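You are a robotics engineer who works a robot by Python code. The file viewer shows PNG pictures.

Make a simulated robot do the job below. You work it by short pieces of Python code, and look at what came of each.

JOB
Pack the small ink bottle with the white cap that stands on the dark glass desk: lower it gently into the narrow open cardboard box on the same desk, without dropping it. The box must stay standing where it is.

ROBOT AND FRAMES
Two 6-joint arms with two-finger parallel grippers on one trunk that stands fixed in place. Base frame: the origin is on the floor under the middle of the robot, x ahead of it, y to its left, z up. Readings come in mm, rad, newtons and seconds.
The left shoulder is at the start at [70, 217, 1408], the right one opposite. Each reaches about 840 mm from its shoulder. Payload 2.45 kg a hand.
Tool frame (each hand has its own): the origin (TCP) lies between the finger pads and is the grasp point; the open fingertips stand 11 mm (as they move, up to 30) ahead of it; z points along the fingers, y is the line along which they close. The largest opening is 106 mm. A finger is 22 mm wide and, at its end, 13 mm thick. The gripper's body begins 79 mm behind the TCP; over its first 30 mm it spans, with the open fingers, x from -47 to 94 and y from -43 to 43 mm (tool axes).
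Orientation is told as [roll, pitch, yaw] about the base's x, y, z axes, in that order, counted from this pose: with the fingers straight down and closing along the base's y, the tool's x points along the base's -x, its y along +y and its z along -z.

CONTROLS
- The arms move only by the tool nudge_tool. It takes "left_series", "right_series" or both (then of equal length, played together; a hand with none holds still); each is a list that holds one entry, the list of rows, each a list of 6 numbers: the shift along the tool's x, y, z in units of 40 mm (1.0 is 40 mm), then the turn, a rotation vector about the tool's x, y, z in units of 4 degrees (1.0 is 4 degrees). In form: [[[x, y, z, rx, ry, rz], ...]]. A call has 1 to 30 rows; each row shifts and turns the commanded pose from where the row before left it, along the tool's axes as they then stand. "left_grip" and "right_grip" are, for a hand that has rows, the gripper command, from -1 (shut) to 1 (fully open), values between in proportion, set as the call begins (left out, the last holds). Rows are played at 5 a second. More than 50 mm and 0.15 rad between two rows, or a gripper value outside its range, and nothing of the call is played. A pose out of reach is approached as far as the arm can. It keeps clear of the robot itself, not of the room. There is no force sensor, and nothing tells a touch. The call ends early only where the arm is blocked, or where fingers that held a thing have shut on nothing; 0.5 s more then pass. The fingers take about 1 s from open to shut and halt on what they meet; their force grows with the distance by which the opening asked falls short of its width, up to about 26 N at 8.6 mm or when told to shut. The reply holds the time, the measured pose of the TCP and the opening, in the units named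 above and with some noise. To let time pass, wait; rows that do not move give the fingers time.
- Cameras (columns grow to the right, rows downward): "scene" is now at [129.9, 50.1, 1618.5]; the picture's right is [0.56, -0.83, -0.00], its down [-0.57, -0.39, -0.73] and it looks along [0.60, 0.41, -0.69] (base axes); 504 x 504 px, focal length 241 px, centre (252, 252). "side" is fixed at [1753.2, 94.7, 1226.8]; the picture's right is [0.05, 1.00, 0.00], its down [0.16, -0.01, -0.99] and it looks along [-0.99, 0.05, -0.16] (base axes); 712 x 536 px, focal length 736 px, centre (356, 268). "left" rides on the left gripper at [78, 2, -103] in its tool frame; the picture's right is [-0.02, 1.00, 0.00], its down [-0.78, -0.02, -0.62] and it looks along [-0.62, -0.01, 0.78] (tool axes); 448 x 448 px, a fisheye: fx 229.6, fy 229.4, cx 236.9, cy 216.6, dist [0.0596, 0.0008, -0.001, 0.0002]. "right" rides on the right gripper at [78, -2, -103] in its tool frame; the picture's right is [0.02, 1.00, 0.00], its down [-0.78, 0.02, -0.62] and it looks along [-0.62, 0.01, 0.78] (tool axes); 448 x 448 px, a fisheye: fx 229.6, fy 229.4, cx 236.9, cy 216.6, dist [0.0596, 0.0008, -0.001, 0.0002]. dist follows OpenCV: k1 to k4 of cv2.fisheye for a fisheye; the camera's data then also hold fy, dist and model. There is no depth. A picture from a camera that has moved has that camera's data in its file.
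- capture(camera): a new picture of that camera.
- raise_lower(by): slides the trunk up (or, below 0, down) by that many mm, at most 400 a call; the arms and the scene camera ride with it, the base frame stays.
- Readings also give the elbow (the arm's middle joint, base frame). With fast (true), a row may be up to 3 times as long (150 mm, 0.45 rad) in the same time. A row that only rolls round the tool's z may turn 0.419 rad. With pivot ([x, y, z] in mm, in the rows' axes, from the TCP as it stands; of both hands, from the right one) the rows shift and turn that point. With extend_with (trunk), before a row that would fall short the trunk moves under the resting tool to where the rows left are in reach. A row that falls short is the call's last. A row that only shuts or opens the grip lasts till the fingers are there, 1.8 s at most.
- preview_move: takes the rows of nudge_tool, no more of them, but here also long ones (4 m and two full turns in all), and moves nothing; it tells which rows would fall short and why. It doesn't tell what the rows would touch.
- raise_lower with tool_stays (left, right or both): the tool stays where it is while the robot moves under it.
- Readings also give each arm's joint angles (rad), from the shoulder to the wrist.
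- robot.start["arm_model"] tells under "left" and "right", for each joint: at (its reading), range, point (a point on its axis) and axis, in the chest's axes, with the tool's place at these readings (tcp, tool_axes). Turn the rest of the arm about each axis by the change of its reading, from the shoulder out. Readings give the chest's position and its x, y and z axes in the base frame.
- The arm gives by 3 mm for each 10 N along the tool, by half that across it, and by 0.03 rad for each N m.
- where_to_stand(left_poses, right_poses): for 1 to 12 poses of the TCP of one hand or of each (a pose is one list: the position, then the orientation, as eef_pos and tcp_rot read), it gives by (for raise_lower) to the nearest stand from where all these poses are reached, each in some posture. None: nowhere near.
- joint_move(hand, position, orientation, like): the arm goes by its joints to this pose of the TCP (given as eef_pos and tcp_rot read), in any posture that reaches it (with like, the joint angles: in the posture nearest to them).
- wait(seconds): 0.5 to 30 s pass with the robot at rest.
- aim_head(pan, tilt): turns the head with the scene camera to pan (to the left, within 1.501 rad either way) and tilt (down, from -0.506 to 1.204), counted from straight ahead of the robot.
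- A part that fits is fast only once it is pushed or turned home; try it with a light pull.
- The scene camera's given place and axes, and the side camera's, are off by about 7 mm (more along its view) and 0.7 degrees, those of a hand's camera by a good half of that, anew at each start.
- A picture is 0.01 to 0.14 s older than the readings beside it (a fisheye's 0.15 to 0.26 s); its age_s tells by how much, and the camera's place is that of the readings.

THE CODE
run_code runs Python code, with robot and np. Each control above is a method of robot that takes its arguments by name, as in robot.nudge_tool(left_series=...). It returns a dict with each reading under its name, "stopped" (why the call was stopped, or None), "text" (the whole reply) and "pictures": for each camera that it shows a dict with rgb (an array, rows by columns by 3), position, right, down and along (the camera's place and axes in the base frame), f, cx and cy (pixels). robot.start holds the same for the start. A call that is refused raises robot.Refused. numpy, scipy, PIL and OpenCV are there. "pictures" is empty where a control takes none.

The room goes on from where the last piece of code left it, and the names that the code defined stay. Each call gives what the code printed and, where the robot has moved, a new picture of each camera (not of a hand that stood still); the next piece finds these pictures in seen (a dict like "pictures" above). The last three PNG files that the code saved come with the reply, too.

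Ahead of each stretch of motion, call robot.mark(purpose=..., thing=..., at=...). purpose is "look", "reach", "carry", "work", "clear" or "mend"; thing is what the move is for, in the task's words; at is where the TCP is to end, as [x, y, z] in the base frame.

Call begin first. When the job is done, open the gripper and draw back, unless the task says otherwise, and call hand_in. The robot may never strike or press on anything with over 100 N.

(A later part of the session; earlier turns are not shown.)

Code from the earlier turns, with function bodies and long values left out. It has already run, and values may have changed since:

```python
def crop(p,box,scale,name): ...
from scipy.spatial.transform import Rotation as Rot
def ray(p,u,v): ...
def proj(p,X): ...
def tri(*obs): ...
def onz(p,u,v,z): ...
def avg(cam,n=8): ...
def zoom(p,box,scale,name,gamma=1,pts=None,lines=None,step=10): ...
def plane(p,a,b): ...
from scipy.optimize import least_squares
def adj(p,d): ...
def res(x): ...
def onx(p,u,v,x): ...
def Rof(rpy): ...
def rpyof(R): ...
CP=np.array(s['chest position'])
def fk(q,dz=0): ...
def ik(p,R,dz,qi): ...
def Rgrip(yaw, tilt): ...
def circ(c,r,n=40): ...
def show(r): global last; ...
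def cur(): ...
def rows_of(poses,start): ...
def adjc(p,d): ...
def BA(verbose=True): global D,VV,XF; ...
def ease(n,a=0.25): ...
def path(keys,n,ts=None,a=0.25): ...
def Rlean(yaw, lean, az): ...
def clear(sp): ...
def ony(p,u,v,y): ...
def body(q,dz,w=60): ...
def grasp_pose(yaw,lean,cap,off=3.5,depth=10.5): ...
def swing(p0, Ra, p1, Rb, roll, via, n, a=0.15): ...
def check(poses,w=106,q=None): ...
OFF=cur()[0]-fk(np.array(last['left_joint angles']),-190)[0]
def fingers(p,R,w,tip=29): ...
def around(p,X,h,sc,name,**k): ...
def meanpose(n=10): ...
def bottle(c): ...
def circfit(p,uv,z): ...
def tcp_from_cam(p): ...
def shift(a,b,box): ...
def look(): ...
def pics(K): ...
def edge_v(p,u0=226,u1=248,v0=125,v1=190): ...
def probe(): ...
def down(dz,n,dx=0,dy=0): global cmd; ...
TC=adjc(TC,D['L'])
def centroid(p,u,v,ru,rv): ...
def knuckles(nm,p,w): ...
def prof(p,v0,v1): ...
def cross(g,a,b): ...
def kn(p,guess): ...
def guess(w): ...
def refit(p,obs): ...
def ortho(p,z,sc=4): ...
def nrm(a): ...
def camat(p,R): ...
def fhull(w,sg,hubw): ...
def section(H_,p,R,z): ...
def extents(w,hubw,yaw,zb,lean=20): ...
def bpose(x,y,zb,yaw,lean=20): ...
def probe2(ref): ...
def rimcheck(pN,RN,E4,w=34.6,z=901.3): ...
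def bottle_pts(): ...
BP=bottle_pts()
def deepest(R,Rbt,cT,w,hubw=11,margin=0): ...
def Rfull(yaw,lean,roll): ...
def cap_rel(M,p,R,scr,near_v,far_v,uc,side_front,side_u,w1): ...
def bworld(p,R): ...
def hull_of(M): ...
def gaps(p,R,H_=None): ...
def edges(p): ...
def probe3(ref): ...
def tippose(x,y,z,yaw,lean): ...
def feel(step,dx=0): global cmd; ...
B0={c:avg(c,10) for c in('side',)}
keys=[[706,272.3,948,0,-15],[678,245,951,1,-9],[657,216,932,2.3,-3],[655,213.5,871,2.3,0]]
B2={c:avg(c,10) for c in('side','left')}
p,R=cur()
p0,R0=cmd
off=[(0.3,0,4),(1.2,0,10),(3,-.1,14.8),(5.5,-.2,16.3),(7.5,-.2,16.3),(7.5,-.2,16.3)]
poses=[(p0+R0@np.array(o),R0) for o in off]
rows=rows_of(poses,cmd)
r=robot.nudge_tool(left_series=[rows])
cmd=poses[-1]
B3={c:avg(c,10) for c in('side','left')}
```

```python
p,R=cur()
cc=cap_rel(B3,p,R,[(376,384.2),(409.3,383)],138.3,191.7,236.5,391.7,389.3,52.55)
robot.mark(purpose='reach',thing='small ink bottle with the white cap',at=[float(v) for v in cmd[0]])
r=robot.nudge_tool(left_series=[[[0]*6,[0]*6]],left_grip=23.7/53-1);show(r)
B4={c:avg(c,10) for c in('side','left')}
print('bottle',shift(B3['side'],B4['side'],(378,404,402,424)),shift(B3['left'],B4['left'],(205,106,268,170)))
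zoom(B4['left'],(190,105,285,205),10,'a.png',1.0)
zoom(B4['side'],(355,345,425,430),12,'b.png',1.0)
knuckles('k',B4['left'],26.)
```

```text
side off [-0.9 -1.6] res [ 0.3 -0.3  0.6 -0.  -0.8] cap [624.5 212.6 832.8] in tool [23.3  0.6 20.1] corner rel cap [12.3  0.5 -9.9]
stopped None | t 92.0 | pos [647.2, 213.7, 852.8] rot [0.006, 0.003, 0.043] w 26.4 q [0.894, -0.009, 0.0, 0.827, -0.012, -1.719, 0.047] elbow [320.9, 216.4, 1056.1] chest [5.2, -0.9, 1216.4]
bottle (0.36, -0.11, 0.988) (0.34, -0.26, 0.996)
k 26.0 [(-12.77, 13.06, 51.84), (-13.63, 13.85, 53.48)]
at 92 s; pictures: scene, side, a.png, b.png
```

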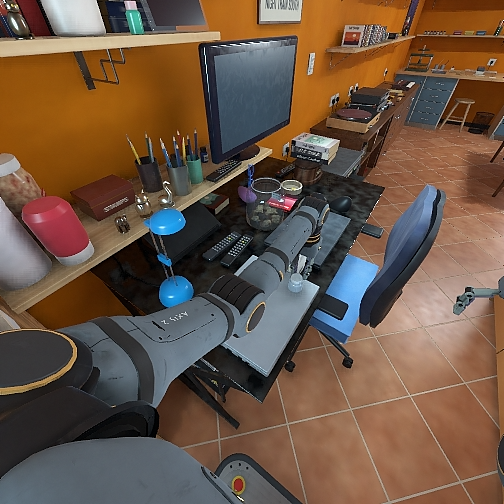

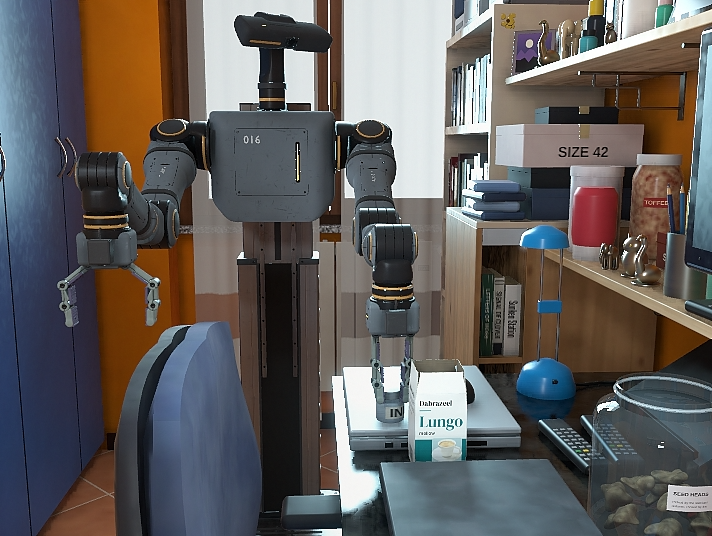

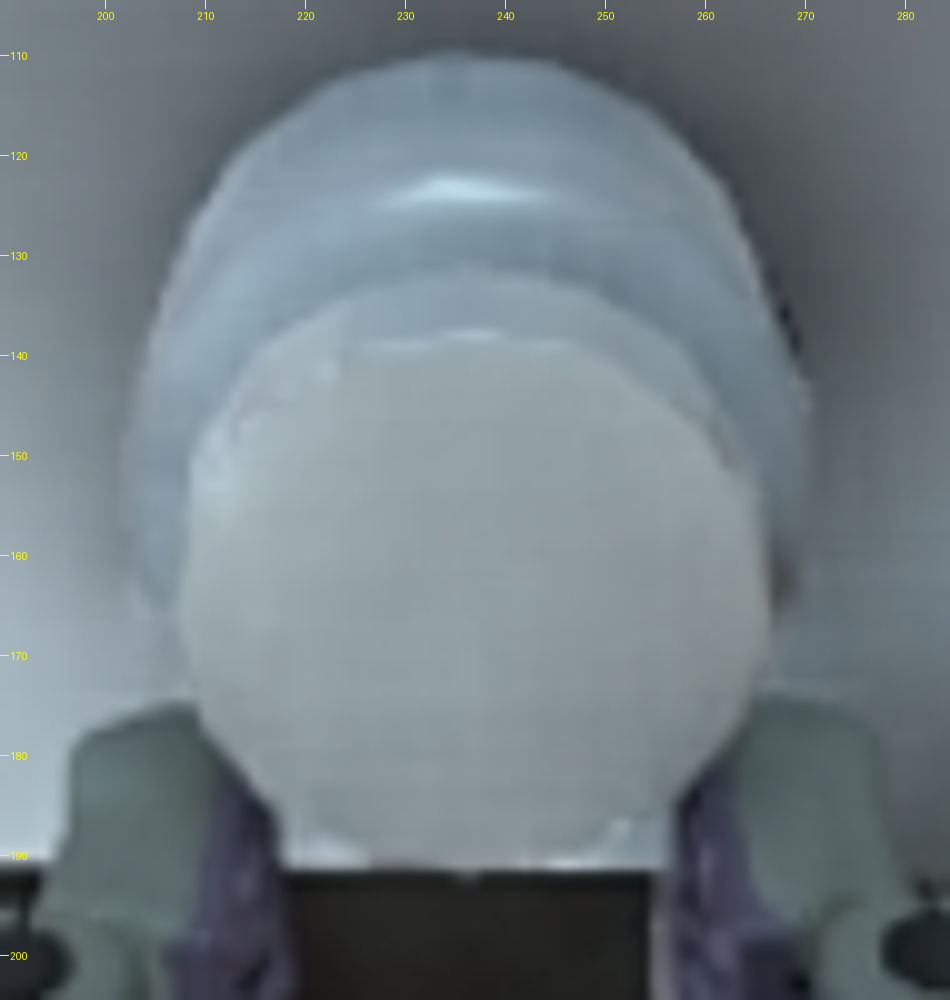

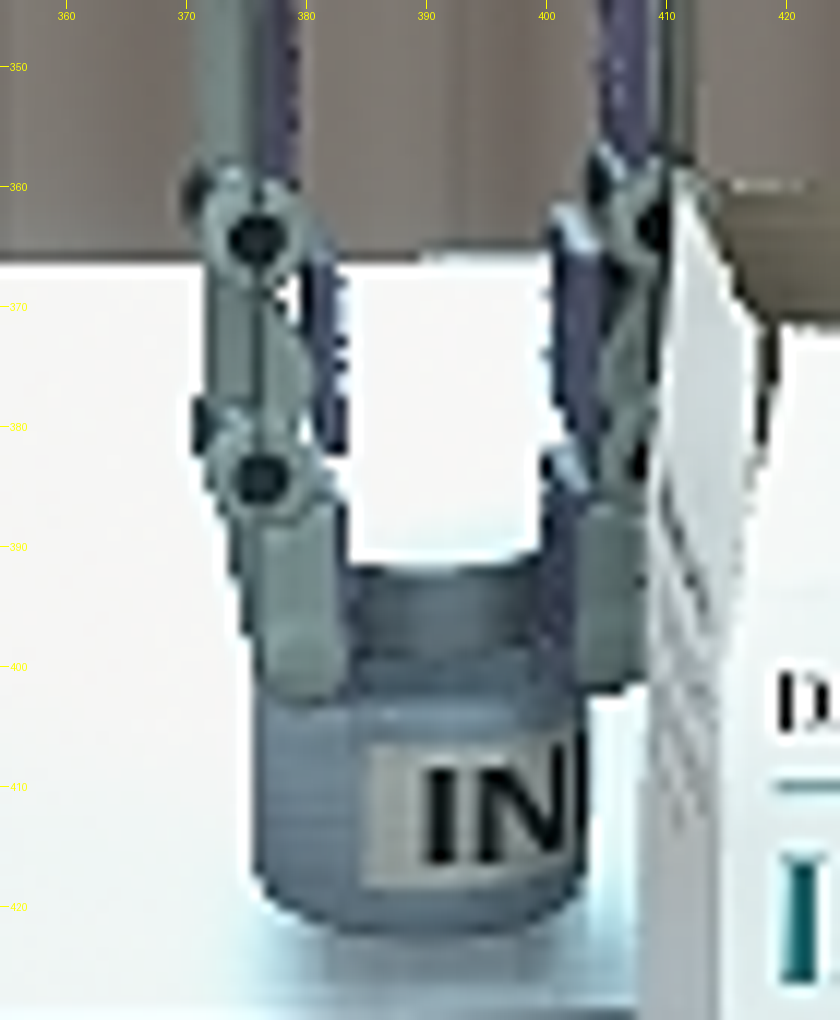

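```python
cmdG=cmd
robot.mark(purpose='carry',thing='small ink bottle with the white cap',at=[float(v) for v in cmd[0]+[0,0,3]])
down(-3,2)
B5={c:avg(c,10) for c in('side','left')}
print('bottle',shift(B4['side'],B5['side'],(378,404,402,424)),'cap',shift(B4['left'],B5['left'],(212,128,262,160)),'base',shift(B4['left'],B5['left'],(212,104,262,120)))
knuckles('k',B5['left'],26.)
r=robot.wait(seconds=2.5);show(r)
B6={c:avg(c,10) for c in('side','left')}
print('bottle',shift(B5['side'],B6['side'],(378,404,402,424)),'cap',shift(B5['left'],B6['left'],(212,128,262,160)),'base',shift(B5['left'],B6['left'],(212,104,262,120)))
knuckles('k',B6['left'],26.)
zoom(B6['left'],(190,105,285,205),10,'a.png',1.0)
zoom(B6['side'],(355,345,425,430),12,'b.png',1.0)
```

```text
stopped stopped in row 2 (left hand): the held thing left the tool; the commanded pose is now the measured one | t 92.8 | pos [647.8, 212.3, 858.0] rot [0.005, 0.001, 0.042] w 23.9 q [0.899, -0.009, 0.0, 0.834, -0.01, -1.73, 0.047] elbow [319.9, 214.0, 1052.5] chest [5.2, -0.9, 1216.4]
bottle (0.44, -0.23, 0.98) cap (-0.1, -3.25, 0.935) base (-0.16, -2.46, 0.992)
k 26.0 [(-11.64, 11.9, 49.54), (-12.51, 12.73, 51.24)]
stopped None | t 95.3 | pos [647.9, 212.2, 857.8] rot [0.005, 0.003, 0.042] w 23.9 q [0.899, -0.009, 0.0, 0.833, -0.01, -1.73, 0.047] elbow [319.9, 214.0, 1052.5] chest [5.3, -0.9, 1216.4]
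bottle (-0.05, -0.06, 0.998) cap (0.18, -0.63, 0.974) base (0.11, -0.45, 0.995)
k 26.0 [(-11.63, 11.93, 49.56), (-12.5, 12.76, 51.25)]
at 95 s; pictures: scene, left, side, a.png, b.png
```

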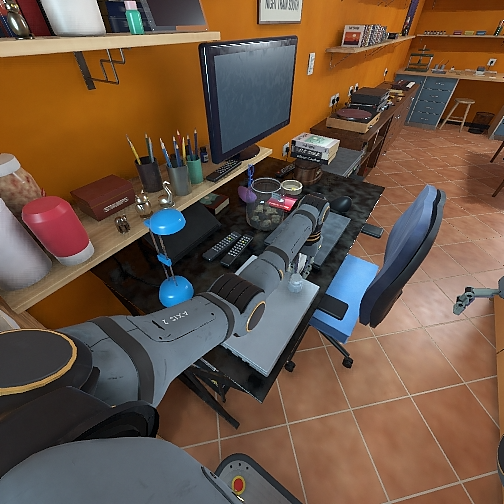

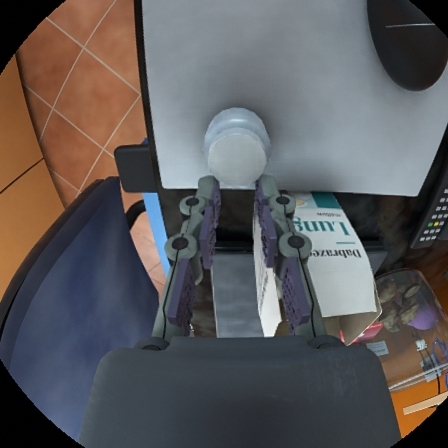

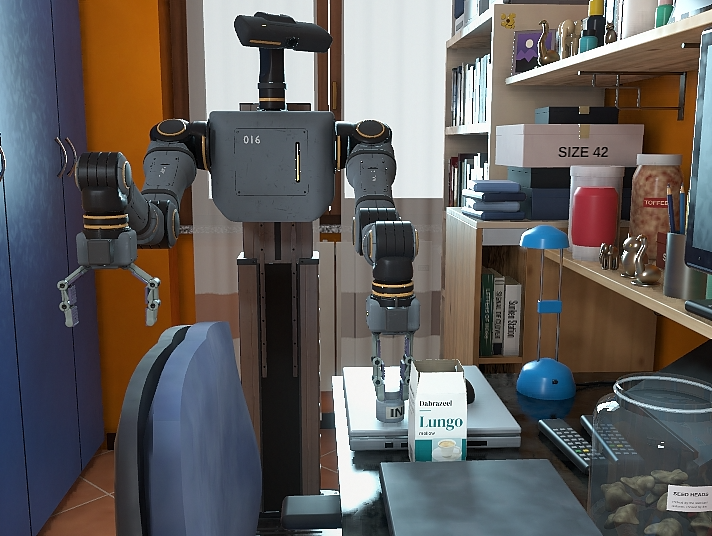

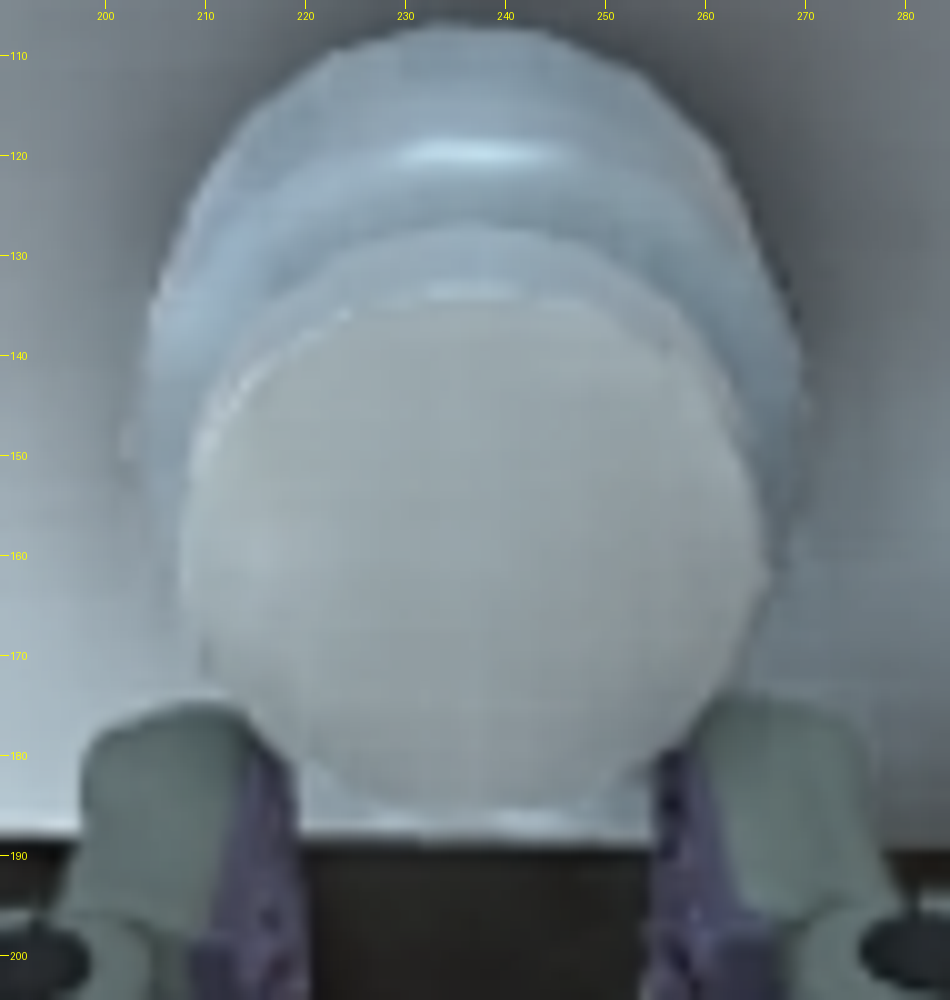

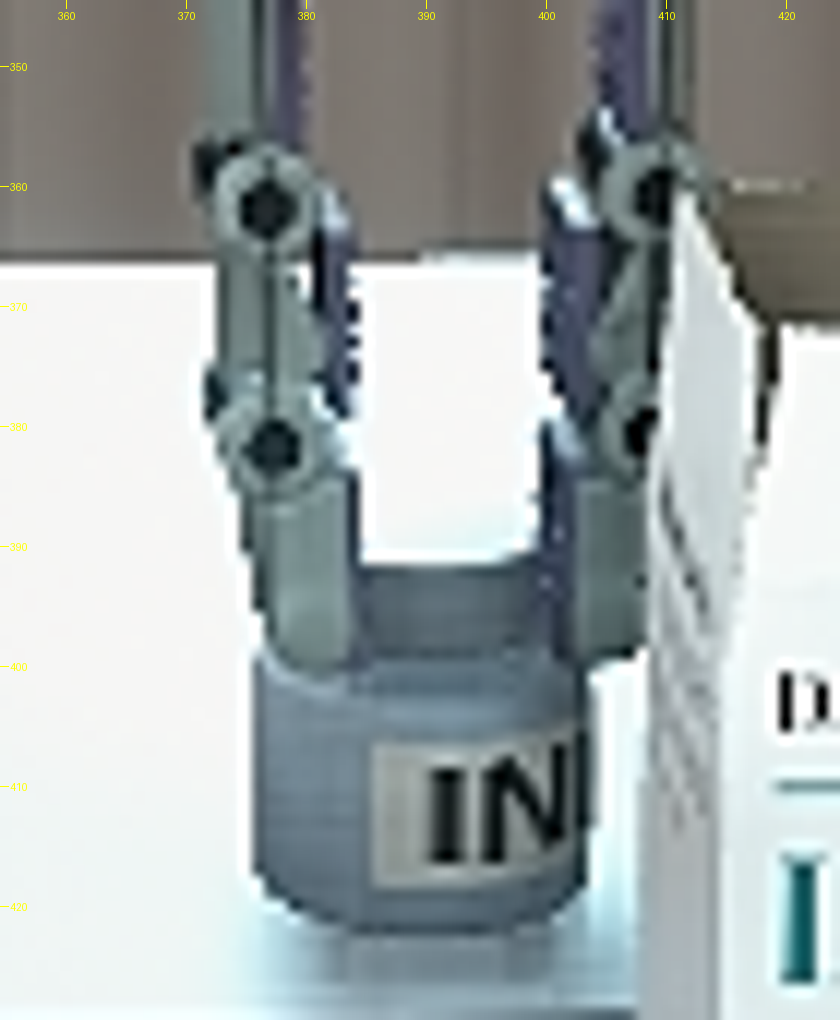

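```python
p,R=cur()
cc=cap_rel(B6,p,R,[(377.2,381.6),(408.6,380.5)],133.6,185.8,237,391.5,389.7,49.55)
ct=R.T@(cc-p)
cmd=(p.copy(),cmdG[1])
mv=np.array([ct[0]-22.0+0.6,0,ct[2]-20.7]);print(mv)
p0,R0=cmd
poses=[(p0+R0@(mv*np.array(t)),R0) for t in((0.05,0,.4),(.4,0,.9),(.8,0,1),(1,0,1),(1,0,1))];rows=rows_of(poses,cmd)
robot.mark(purpose='mend',thing='small ink bottle with the white cap',at=[float(v) for v in poses[-1][0]])
r=robot.nudge_tool(left_series=[rows],left_grip=29.6/53-1);show(r);cmd=poses[-1];print(cmd[0])
C3={c:avg(c,10) for c in('side','left')}
print('bottle',shift(B6['side'],C3['side'],(378,404,402,424)))
zoom(C3['left'],(190,105,285,205),10,'a.png',1.0)
zoom(C3['side'],(355,345,425,430),12,'b.png',1.0)
knuckles('k',C3['left'],29.)
```

```text
side off [ 0.3 -1.2] res [ 0.1  0.   0.7  0.1 -1. ] cap [623.2 211.3 833.3] in tool [24.6  1.  24.6] corner rel cap [13.7  0.1 -5.5]
[3.2 0.  3.9]
stopped None | t 96.4 | pos [643.8, 213.2, 853.8] rot [0.005, 0.003, 0.042] w 29.8 q [0.88, -0.007, 0.0, 0.852, -0.01, -1.731, 0.047] elbow [317.3, 216.3, 1048.9] chest [5.2, -0.9, 1216.4]
[644.7 212.1 853.9]
bottle (0.05, 0.03, 0.992)
k 29.0 [(-13.18, 13.47, 55.65), (-14.07, 14.26, 57.33)]
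at 96 s; pictures: scene, left, side, a.png, b.png
```

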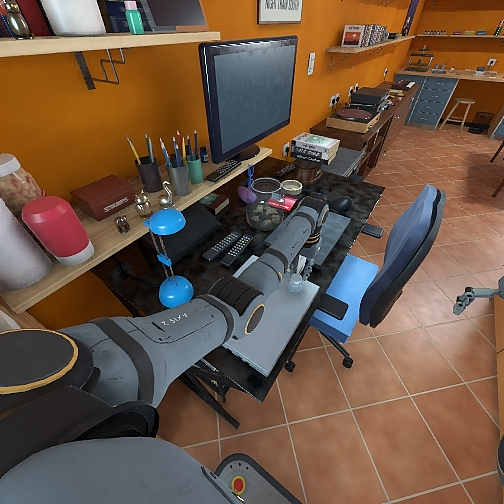

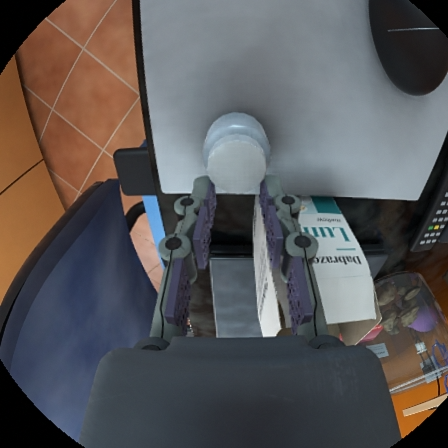

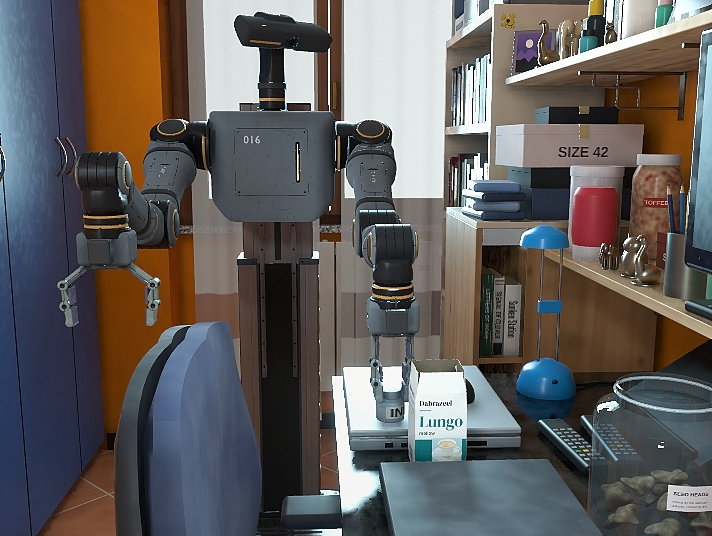

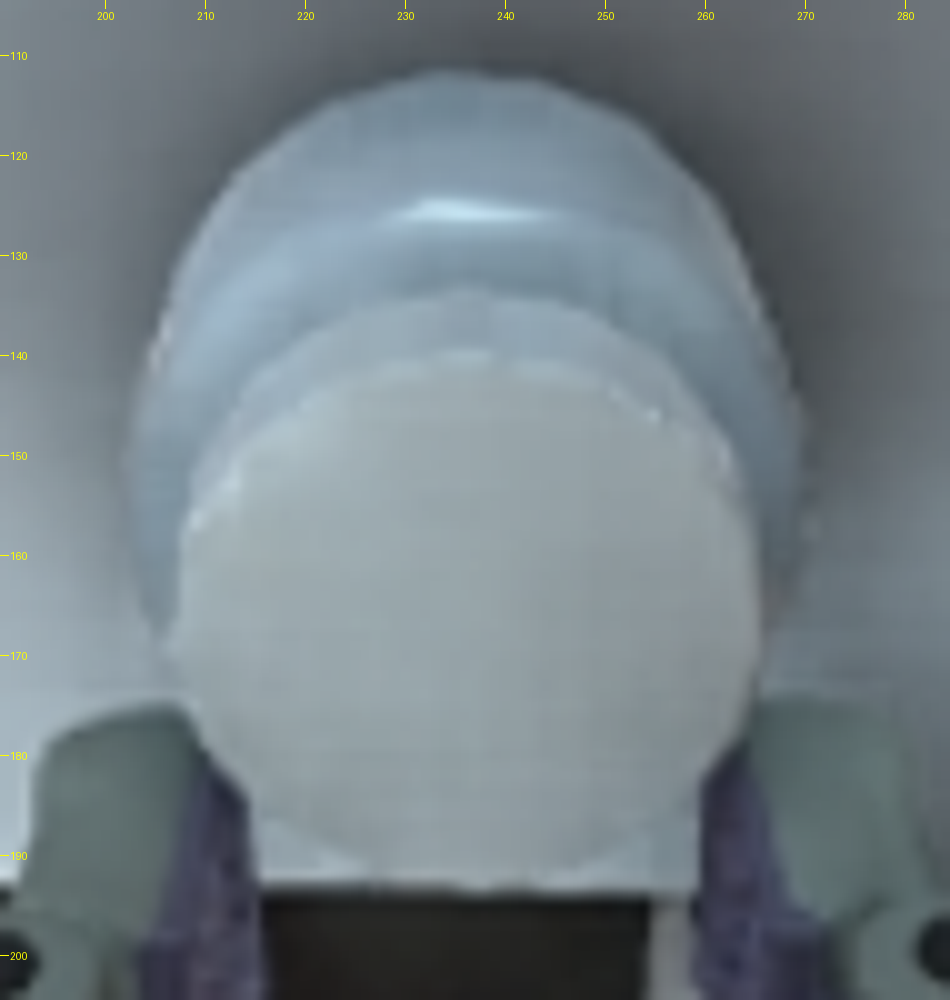

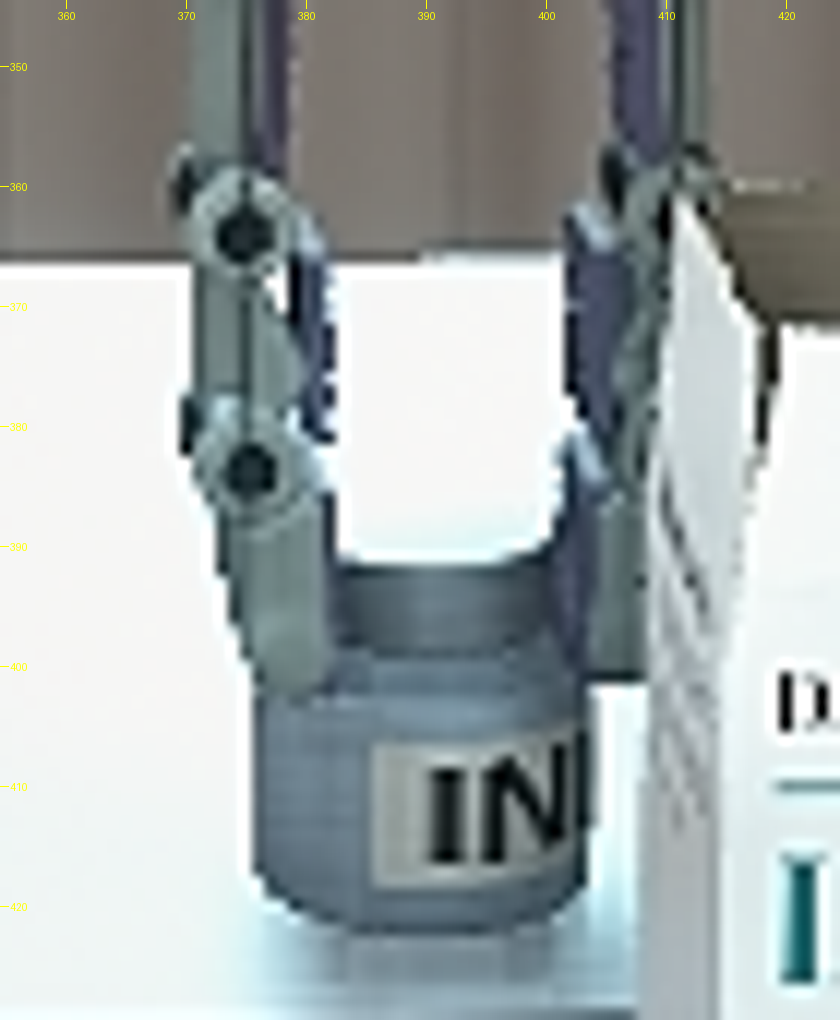

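```python
p,R=cur()
cc=cap_rel(C3,p,R,[(375.3,383.5),(410.7,382.4)],140.2,193.2,236.3,391.5,389.7,55.65)
robot.mark(purpose='mend',thing='small ink bottle with the white cap',at=[float(v) for v in cmd[0]])
r=robot.nudge_tool(left_series=[[[0]*6,[0]*6,[0]*6]],left_grip=19/53-1);show(r)
C4={c:avg(c,10) for c in('side','left')}
def rep(a,b,w=27.5):
    print('bottle',shift(a['side'],b['side'],(378,404,402,424)),'cap',shift(a['left'],b['left'],(212,128,262,160)),'base',shift(a['left'],b['left'],(212,104,262,122)))
    knuckles('k',b['left'],w)
    zoom(b['left'],(190,105,285,205),10,'a.png',1.0)
    zoom(b['side'],(355,345,425,430),12,'b.png',1.0)
rep(C3,C4)
```

```text
side off [ 0.1 -0.9] res [ 0.4 -0.4  0.6 -0.1 -0.8] cap [621.8 211.9 833.4] in tool [22.   0.5 20.5] corner rel cap [10.9  0.5 -9.6]
stopped stopped in row 3 (left hand): the held thing left the tool; the commanded pose is now the measured one | t 98.1 | pos [643.5, 213.3, 853.5] rot [0.005, 0.007, 0.042] w 16.9 q [0.881, -0.007, 0.0, 0.848, -0.01, -1.733, 0.047] elbow [317.3, 216.3, 1048.9] chest [5.2, -0.9, 1216.4]
bottle (-1.29, -1.37, 0.833) cap (-0.24, -9.05, 0.908) base (0.39, -7.47, 0.993)
k 27.5 [(-14.7, 7.98, 50.18), (-8.97, 8.4, 44.87)]
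at 98 s; pictures: scene, left, side, a.png, b.png
```

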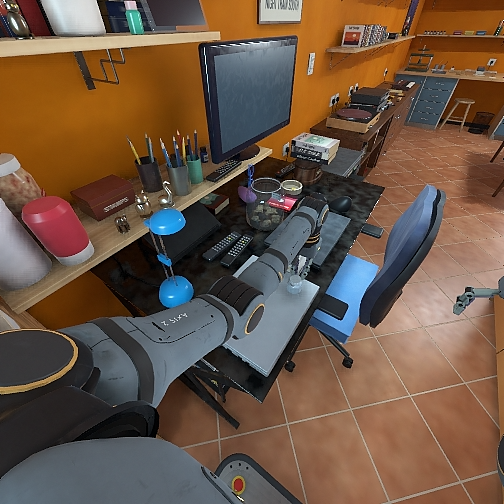

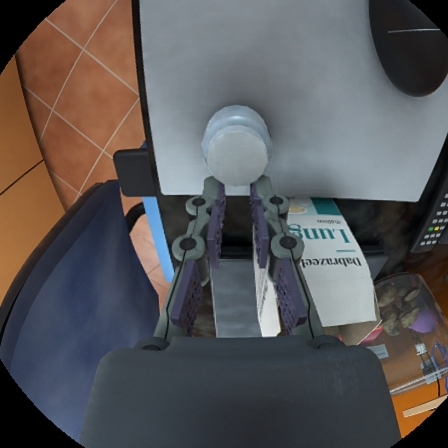

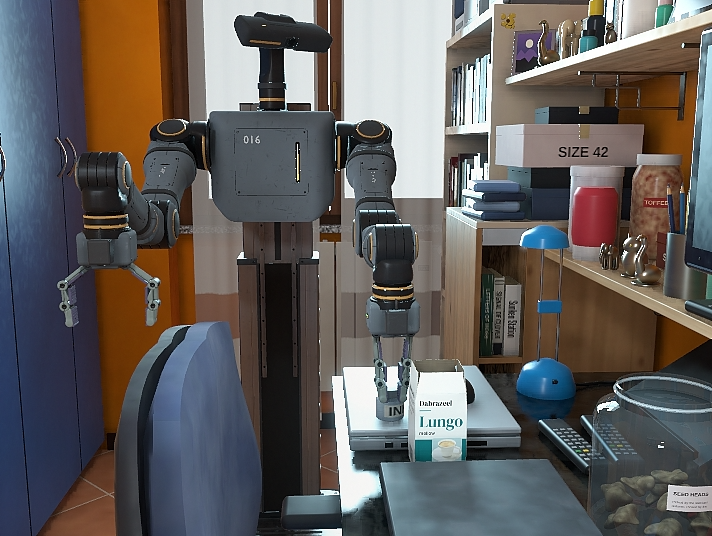

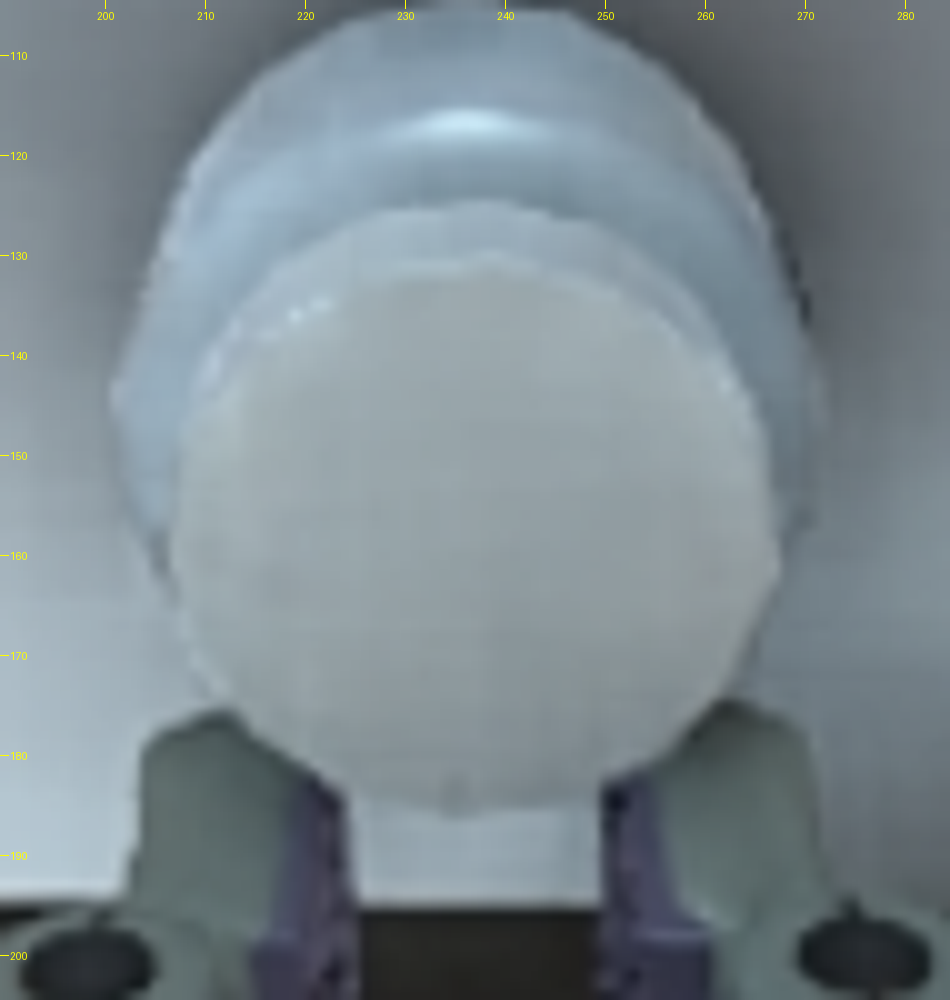

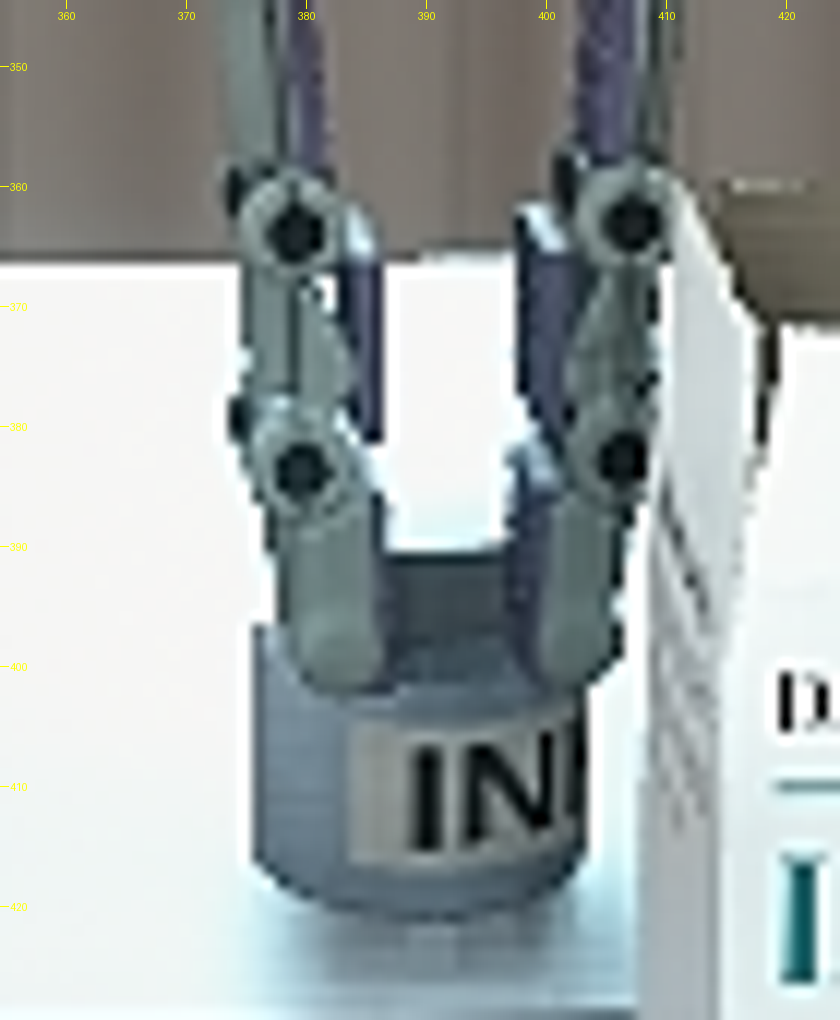

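```python
p,R=cur();cmd=(p.copy(),R.copy())
AM=robot.start['arm_model']
for s in('left','right'):
    print(s,AM[s])
print({k:v for k,v in last.items() if k not in('pictures','text')})
print(CP,OFF)
```

```text
left {'at': [0.93323, -0.00035, 0.0, 1.03323, -0.0007, -1.96332, -0.00035], 'range': [[-1.15192, 2.96706], [-0.40143, 2.56563], [0.0, 0.0], [0.03491, 2.51327], [-2.86234, 2.86234], [-2.00713, 0.95993], [-3.00197, 3.00197]], 'point': [[64.0, 147.6, 0.7], [64.0, 216.6, 0.7], [136.0, 216.6, -52.1], [321.4, 216.5, -151.5], [428.0, 216.5, -138.6], [629.9, 216.5, -53.2], [630.3, 216.5, -108.2]], 'axis': [[0.0, -1.0, 0.0], [0.5918, 0.0, 0.8061], [0.0, 0.0, 0.0], [-0.0003, -1.0, 0.0002], [-0.9211, 0.0002, -0.3894], [0.0, -1.0, -0.0004], [-0.0075, -0.0004, 1.0]], 'slides': [False, False, False, False, False, False, False], 'tcp': [631.5, 216.6, -270.2], 'tool_axes': [[-1.0, 0.0004, -0.0075], [0.0004, 1.0, 0.0004], [0.0075, 0.0004, -1.0]]}
right {'at': [0.96203, 0.00035, 0.0, 1.04598, 0.00052, -2.00503, 0.0007], 'range': [[-1.15192, 2.96706], [-0.40143, 2.56563], [0.0, 0.0], [0.03491, 2.51327], [-2.86234, 2.86234], [-2.00713, 0.95993], [-3.00197, 3.00197]], 'point': [[64.0, -147.7, 0.7], [64.0, -216.7, 0.7], [137.5, -216.7, -50.0], [325.7, -216.8, -144.1], [431.6, -216.8, -126.7], [629.8, -216.9, -33.0], [630.2, -216.9, -88.0]], 'axis': [[0.0, -1.0, 0.0], [-0.5683, 0.0, -0.8228], [0.0, 0.0, 0.0], [-0.0003, -1.0, 0.0002], [0.9041, -0.0002, 0.4274], [0.0, -1.0, -0.0004], [0.0074, 0.0004, -1.0]], 'slides': [False, False, False, False, False, False, False], 'tcp': [631.4, -216.8, -250.0], 'tool_axes': [[-1.0, 0.0007, -0.0074], [0.0007, 1.0, 0.0004], [0.0074, 0.0004, -1.0]]}
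{'stopped': 'stopped in row 3 (left hand): the held thing left the tool; the commanded pose is now the measured one', 'clock': 98.1, 'left_eef_pos': [643.5, 213.3, 853.5], 'left_tcp_rot': [0.005, 0.007, 0.042], 'left_gripper_width': 16.9, 'left_joint angles': [0.881, -0.007, 0.0, 0.848, -0.01, -1.733, 0.047], 'left_elbow': [317.3, 216.3, 1048.9], 'right_eef_pos': [641.0, -217.1, 962.7], 'right_tcp_rot': [-0.001, 0.001, -0.001], 'right_gripper_width': 105.8, 'right_joint angles': [0.967, 0.0, 0.0, 1.04, 0.0, -2.004, 0.002], 'right_elbow': [333.6, -217.8, 1072.8], "left joints allow a turn about the tool's z of": [2.967, -2.967], 'trunk travel left (down, up)': [-690.0, 250.0], 'chest position': [5.2, -0.9, 1216.4], 'chest axes': [[1.0, 0.0, -0.0042], [0.0, 1.0, 0.0], [0.0042, 0.0, 1.0]], 'head pan, tilt': [0.6, 0.756], 'stopped in row 3 (left hand)': 'the held thing left the tool; the commanded pose is now the measured one'}
[   6.1    0.4 1407.8] [ 3.   0.2 -4.6]
at 98 s; pictures: none, as the robot has not moved
```

```python
R0=np.diag([-1.,1,-1]);AM=robot.start['arm_model']['left']
class Arm:
    def __init__(s,side):
        m=robot.start['arm_model'][side];s.side=side
        s.q0=np.array(m['at']);s.rg=np.array(m['range']);s.pt=np.array(m['point']);s.ax=np.array(m['axis']);s.tcp=np.array(m['tcp']);s.ta=np.array(m['tool_axes']).T
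        s.ca=np.array(last['chest axes']).T;s.off=np.zeros(3)
        s.off=np.array(last[side+'_eef_pos'])-s.fk(np.array(last[side+'_joint angles']),last['chest position'][2])[0]
    def fk(s,q,cz):
        Rr=np.eye(3);t=np.zeros(3);pts=[]
        for i in range(7):
            pts.append(Rr@s.pt[i]+t)
            if i==2: continue
            Ri=Rot.from_rotvec(s.ax[i]/np.linalg.norm(s.ax[i])*(q[i]-s.q0[i])).as_matrix()
            t=t+Rr@(s.pt[i]-Ri@s.pt[i]);Rr=Rr@Ri
        cp=np.array([5.2,-.9,cz])+s.off
        return s.ca@(Rr@s.tcp+t)+cp,s.ca@Rr@s.ta,np.array(pts)@s.ca.T+cp
    def ik(s,p,R,cz,qi=None):
        I=[0,1,3,4,5,6];qi=np.array(last[s.side+'_joint angles']) if qi is None else np.array(qi,float)
        def f(x):
            q=np.zeros(7);q[I]=x;a,b,_=s.fk(q,cz);return np.r_[a-p,200*Rot.from_matrix(b@R.T).as_rotvec()]
        o=least_squares(f,np.clip(qi[I],s.rg[I,0]+1e-3,s.rg[I,1]-1e-3),bounds=(s.rg[I,0],s.rg[I,1]))
        q=np.zeros(7);q[I]=o.x;return q,np.linalg.norm(o.fun)
AL,AR=Arm('left'),Arm('right');print(AL.off,AR.off)
def curR(): return np.array(last['right_eef_pos']),Rof(last['right_tcp_rot'])
def Rclamp(rho,yaw=0,side=1,lam=0):
    # closing along x, tips leaning to +x by rho; camera on +y (side=1) or -y (side=-1); lam: tips lean to -y*side
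    return Rot.from_euler('z',yaw,degrees=True).as_matrix()@Rot.from_euler('y',-rho,degrees=True).as_matrix()@Rgrip(-90*side,-lam)
np.set_printoptions(precision=2,suppress=True)
capH=np.array([708.5,269,910.])
for cz in(1216,1176,1136,1096):
  for hd,be in((10,15),(15,15),(15,25),(22,20)):
    p,R=grasp_pose(hd,90-be,capH,off=-4,depth=7);q,e=AR.ik(p,R,cz,[1.2,-.3,0,.6,0,-.5,0]);print('R',cz,hd,be,p,q,round(e,1))
  for rho in(10,15,20):
   for z in(900,800):
    R=Rclamp(rho);p=np.array([704,269,z])-R@[0,0,30];q,e=AL.ik(p,R,cz);print('  L',cz,rho,z,q,round(e,1))
```

```text
[ 3.7  0.1 -1.5] [ 4.6  0.5 -2. ]
R 1216 10 15 [686.71 265.16 921.39] [ 1.02 -0.4   0.    0.03  2.19 -0.42 -2.39] 154.9
R 1216 15 15 [687.12 263.27 921.39] [ 1.03 -0.4   0.    0.03  2.1  -0.44 -2.32] 141.7
R 1216 15 25 [690.59 264.2  925.65] [ 1.12 -0.4   0.    0.03  1.47 -0.36 -1.58] 145.6
R 1216 22 20 [689.56 261.35 923.6 ] [ 1.08 -0.4   0.    0.03  1.73 -0.42 -1.93] 126.0
  L 1216 10 900 [ 1.04  0.1   0.    0.79  0.06 -1.66 -1.64] 0.0
  L 1216 10 800 [ 1.02  0.09  0.    0.51  0.06 -1.36 -1.65] 0.0
  L 1216 15 900 [ 0.92  0.11  0.    0.98  0.08 -1.65 -1.63] 0.0
  L 1216 15 800 [ 0.86  0.1   0.    0.78  0.08 -1.38 -1.64] 0.0
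  L 1216 20 900 [ 0.83  0.12  0.    1.13  0.1  -1.61 -1.62] 0.0
  L 1216 20 800 [ 0.75  0.1   0.    0.95  0.1  -1.35 -1.63] 0.0
R 1176 10 15 [686.71 265.16 921.39] [ 1.09 -0.4   0.    0.03  2.05 -0.41 -2.22] 161.5
R 1176 15 15 [687.12 263.27 921.39] [ 1.1  -0.4   0.    0.03  1.97 -0.43 -2.15] 148.2
R 1176 15 25 [690.59 264.2  925.65] [ 1.2  -0.4   0.    0.03  1.27 -0.41 -1.32] 151.1
R 1176 22 20 [689.56 261.35 923.6 ] [ 1.16 -0.4   0.    0.03  1.57 -0.44 -1.72] 131.9
  L 1176 10 900 [ 1.08  0.1   0.    0.83  0.06 -1.74 -1.64] 0.0
  L 1176 10 800 [ 1.    0.09  0.    0.67  0.06 -1.5  -1.64] 0.0
  L 1176 15 900 [ 0.98  0.11  0.    1.01  0.08 -1.73 -1.63] 0.0
  L 1176 15 800 [ 0.87  0.1   0.    0.88  0.08 -1.5  -1.64] 0.0
  L 1176 20 900 [ 0.88  0.12  0.    1.16  0.1  -1.7  -1.62] 0.0
  L 1176 20 800 [ 0.77  0.11  0.    1.04  0.1  -1.46 -1.63] 0.0
R 1136 10 15 [686.71 265.16 921.39] [ 1.17 -0.4   0.    0.03  1.85 -0.4  -1.97] 168.2
R 1136 15 15 [687.12 263.27 921.39] [ 1.18 -0.4   0.    0.03  1.78 -0.43 -1.92] 154.8
R 1136 15 25 [690.59 264.2  925.65] [ 1.29 -0.4   0.    0.03  1.07 -0.47 -1.07] 156.0
R 1136 22 20 [689.56 261.35 923.6 ] [ 1.24 -0.4   0.    0.03  1.39 -0.47 -1.49] 137.7
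  L 1136 10 900 [ 1.15  0.1   0.    0.84  0.06 -1.81 -1.64] 0.0
  L 1136 10 800 [ 1.02  0.1   0.    0.76  0.06 -1.61 -1.64] 0.0
  L 1136 15 900 [ 1.04  0.11  0.    1.02  0.08 -1.81 -1.63] 0.0
  L 1136 15 800 [ 0.9   0.1   0.    0.96  0.08 -1.6  -1.63] 0.0
  L 1136 20 900 [ 0.95  0.12  0.    1.17  0.1  -1.78 -1.62] 0.0
  L 1136 20 800 [ 0.8   0.11  0.    1.11  0.1  -1.57 -1.62] 0.0
R 1096 10 15 [686.71 265.16 921.39] [ 1.27 -0.4   0.    0.03  1.58 -0.41 -1.64] 174.3
R 1096 15 15 [687.12 263.27 921.39] [ 1.27 -0.4   0.    0.03  1.55 -0.44 -1.63] 160.8
R 1096 15 25 [690.59 264.2  925.65] [ 1.39 -0.4   0.    0.03  0.92 -0.55 -0.86] 159.7
R 1096 22 20 [689.56 261.35 923.6 ] [ 1.33 -0.4   0.    0.03  1.21 -0.52 -1.25] 142.5
  L 1096 10 900 [ 1.23  0.1   0.    0.82  0.05 -1.87 -1.64] 0.0
  L 1096 10 800 [ 1.06  0.1   0.    0.81  0.06 -1.7  -1.64] 0.0
  L 1096 15 900 [ 1.12  0.11  0.    1.01  0.07 -1.87 -1.63] 0.0
  L 1096 15 800 [ 0.95  0.11  0.    1.    0.08 -1.69 -1.63] 0.0
  L 1096 20 900 [ 1.03  0.12  0.    1.17  0.1  -1.85 -1.62] 0.0
  L 1096 20 800 [ 0.85  0.12  0.    1.15  0.1  -1.66 -1.62] 0.0
at 98 s; pictures: none, as the robot has not moved
```

```python
def Rside(hd,be,roll=0,up=True):
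    # fingers point to azimuth hd, pitched down by be; camera on top if up
    R=Rgrip(hd,-(90-be))
    return R@Rot.from_euler('z',roll+(180 if up else 0),degrees=True).as_matrix()
def sidepose(cap,hd,be,past=4,depth=7,roll=0,up=True):
    Rn=Rside(hd,be,0,up);h=np.array([np.cos(np.radians(hd)),np.sin(np.radians(hd)),0])
    pn=cap+h*past-[0,0,depth]-Rn@[-11 if up else 11,0,30]
    ct=Rn.T@(cap-pn);R=Rside(hd,be,roll,up)
    return cap-R@ct,R
for capx in(712,706):
 for cz in(1000,960,920):
  best=[]
  for hd in(70,72,74,76,78):
   for be in(0,3,6):
    p,R=sidepose(np.array([capx,260.3,910.]),hd,be);q,e=AR.ik(p,R,cz,[1.5,-.39,0,.1,1.57,-.9,1.57]);best.append((round(e,1),hd,be,q.round(2).tolist()))
  best.sort();print(capx,cz,best[:3])
```

```text
712 1000 [(np.float64(2.9), 74, 3, [1.36, -0.4, 0.0, 0.15, 1.46, -0.89, 1.56]), (np.float64(3.2), 74, 0, [1.33, -0.4, 0.0, 0.16, 1.52, -0.89, 1.5]), (np.float64(3.6), 72, 0, [1.39, -0.4, 0.0, 0.05, 1.6, -0.87, 1.42])]
712 960 [(np.float64(1.0), 74, 0, [1.43, -0.4, 0.0, 0.1, 1.53, -0.89, 1.54]), (np.float64(1.8), 74, 3, [1.46, -0.4, 0.0, 0.09, 1.47, -0.9, 1.6]), (np.float64(3.3), 74, 6, [1.48, -0.4, 0.0, 0.1, 1.39, -0.9, 1.67])]
712 920 [(np.float64(1.1), 74, 0, [1.53, -0.4, 0.0, 0.05, 1.54, -0.89, 1.59]), (np.float64(1.9), 74, 3, [1.54, -0.4, 0.0, 0.07, 1.45, -0.9, 1.67]), (np.float64(3.3), 74, 6, [1.55, -0.4, 0.0, 0.1, 1.37, -0.91, 1.75])]
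706 1000 [(np.float64(1.1), 74, 0, [1.39, -0.4, 0.0, 0.06, 1.59, -0.9, 1.43]), (np.float64(2.1), 74, 3, [1.43, -0.4, 0.0, 0.03, 1.53, -0.89, 1.49]), (np.float64(3.0), 76, 3, [1.34, -0.4, 0.0, 0.19, 1.43, -0.92, 1.58])]
706 960 [(np.float64(0.5), 76, 3, [1.42, -0.4, 0.0, 0.18, 1.42, -0.93, 1.65]), (np.float64(0.7), 76, 0, [1.39, -0.4, 0.0, 0.19, 1.48, -0.93, 1.6]), (np.float64(1.6), 76, 6, [1.46, -0.4, 0.0, 0.13, 1.37, -0.94, 1.69])]
706 920 [(np.float64(0.0), 76, 0, [1.51, -0.4, 0.0, 0.1, 1.52, -0.93, 1.62]), (np.float64(0.0), 76, 3, [1.5, -0.4, 0.0, 0.16, 1.41, -0.94, 1.72]), (np.float64(1.6), 76, 6, [1.53, -0.4, 0.0, 0.13, 1.35, -0.95, 1.77])]
at 98 s; pictures: none, as the robot has not moved
```

```python
print(BP)
for capx,capy in((712,260.3),(706,260.3),(700,260.3),(706,255)):
  for hd in(73,75,77):
    p,R=sidepose(np.array([capx,capy,910.]),hd,2)
    r=robot.where_to_stand(right_poses=[[float(v) for v in np.r_[p,rpyof(R)]]]);print(capx,capy,hd,r['text'][:150])
```

```text
[[ 20.5    0.   -49.8 ]
 [ 19.8    5.31 -49.8 ]
 [ 17.75  10.25 -49.8 ]
 [ 14.5   14.5  -49.8 ]
 [ 10.25  17.75 -49.8 ]
 [  5.31  19.8  -49.8 ]
 [  0.    20.5  -49.8 ]
 [ -5.31  19.8  -49.8 ]
 [-10.25  17.75 -49.8 ]
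 [-14.5   14.5  -49.8 ]
 [-17.75  10.25 -49.8 ]
 [-19.8    5.31 -49.8 ]
 [-20.5    0.   -49.8 ]
 [-19.8   -5.31 -49.8 ]
 [-17.75 -10.25 -49.8 ]
 [-14.5  -14.5  -49.8 ]
 [-10.25 -17.75 -49.8 ]
 [ -5.31 -19.8  -49.8 ]
 [ -0.   -20.5  -49.8 ]
 [  5.31 -19.8  -49.8 ]
 [ 10.25 -17.75 -49.8 ]
 [ 14.5  -14.5  -49.8 ]
 [ 17.75 -10.25 -49.8 ]
 [ 19.8   -5.31 -49.8 ]
 [ 22.2    0.   -48.8 ]
 [ 21.44   5.75 -48.8 ]
 [ 19.23  11.1  -48.8 ]
 [ 15.7   15.7  -48.8 ]
 [ 11.1   19.23 -48.8 ]
 [  5.75  21.44 -48.8 ]
 [  0.    22.2  -48.8 ]
 [ -5.75  21.44 -48.8 ]
 [-11.1   19.23 -48.8 ]
 [-15.7   15.7  -48.8 ]
 [-19.23  11.1  -48.8 ]
 [-21.44   5.75 -48.8 ]
 [-22.2    0.   -48.8 ]
 [-21.44  -5.75 -48.8 ]
 [-19.23 -11.1  -48.8 ]
 [-15.7  -15.7  -48.8 ]
 [-11.1  -19.23 -48.8 ]
 [ -5.75 -21.44 -48.8 ]
 [ -0.   -22.2  -48.8 ]
 [  5.75 -21.44 -48.8 ]
 [ 11.1  -19.23 -48.8 ]
 [ 15.7  -15.7  -48.8 ]
 [ 19.23 -11.1  -48.8 ]
 [ 21.44  -5.75 -48.8 ]
 [ 22.8    0.   -47.  ]
 [ 22.02   5.9  -47.  ]
 [ 19.75  11.4  -47.  ]
 [ 16.12  16.12 -47.  ]
 [ 11.4   19.75 -47.  ]
 [  5.9   22.02 -47.  ]
 [  0.    22.8  -47.  ]
 [ -5.9   22.02 -47.  ]
 [-11.4   19.75 -47.  ]
 [-16.12  16.12 -47.  ]
 [-19.75  11.4  -47.  ]
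 [-22.02   5.9  -47.  ]
 [-22.8    0.   -47.  ]
 [-22.02  -5.9  -47.  ]
 [-19.75 -11.4  -47.  ]
 [-16.12 -16.12 -47.  ]
 [-11.4  -19.75 -47.  ]
 [ -5.9  -22.02 -47.  ]
 [ -0.   -22.8  -47.  ]
 [  5.9  -22.02 -47.  ]
 [ 11.4  -19.75 -47.  ]
 [ 16.12 -16.12 -47.  ]
 [ 19.75 -11.4  -47.  ]
 [ 22.02  -5.9  -47.  ]
 [ 22.8    0.   -20.  ]
 [ 22.02   5.9  -20.  ]
 [ 19.75  11.4  -20.  ]
 [ 16.12  16.12 -20.  ]
 [ 11.4   19.75 -20.  ]
 [  5.9   22.02 -20.  ]
 [  0.    22.8  -20.  ]
 [ -5.9   22.02 -20.  ]
 [-11.4   19.75 -20.  ]
 [-16.12  16.12 -20.  ]
 [-19.75  11.4  -20.  ]
 [-22.02   5.9  -20.  ]
 [-22.8    0.   -20.  ]
 [-22.02  -5.9  -20.  ]
 [-19.75 -11.4  -20.  ]
 [-16.12 -16.12 -20.  ]
 [-11.4  -19.75 -20.  ]
 [ -5.9  -22.02 -20.  ]
 [ -0.   -22.8  -20.  ]
 [  5.9  -22.02 -20.  ]
 [ 11.4  -19.75 -20.  ]
 [ 16.12 -16.12 -20.  ]
 [ 19.75 -11.4  -20.  ]
 [ 22.02  -5.9  -20.  ]
 [ 17.8    0.     0.  ]
 [ 17.19   4.61   0.  ]
 [ 15.42   8.9    0.  ]
 [ 12.59  12.59   0.  ]
 [  8.9   15.42   0.  ]
 [  4.61  17.19   0.  ]
 [  0.    17.8    0.  ]
 [ -4.61  17.19   0.  ]
 [ -8.9   15.42   0.  ]
 [-12.59  12.59   0.  ]
 [-15.42   8.9    0.  ]
 [-17.19   4.61   0.  ]
 [-17.8    0.     0.  ]
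 [-17.19  -4.61   0.  ]
 [-15.42  -8.9    0.  ]
 [-12.59 -12.59   0.  ]
 [ -8.9  -15.42   0.  ]
 [ -4.61 -17.19   0.  ]
 [ -0.   -17.8    0.  ]
 [  4.61 -17.19   0.  ]
 [  8.9  -15.42   0.  ]
 [ 12.59 -12.59   0.  ]
 [ 15.42  -8.9    0.  ]
 [ 17.19  -4.61   0.  ]]
712 260.3 73 by: None
712 260.3 75 by: None
712 260.3 77 by: None
706 260.3 73 by: None
706 260.3 75 by: None
706 260.3 77 by: None
700 260.3 73 by: None
700 260.3 75 by: None
700 260.3 77 by: None
706 255 73 by: None
706 255 75 by: None
706 255 77 by: None
at 98 s; pictures: scene, side
```

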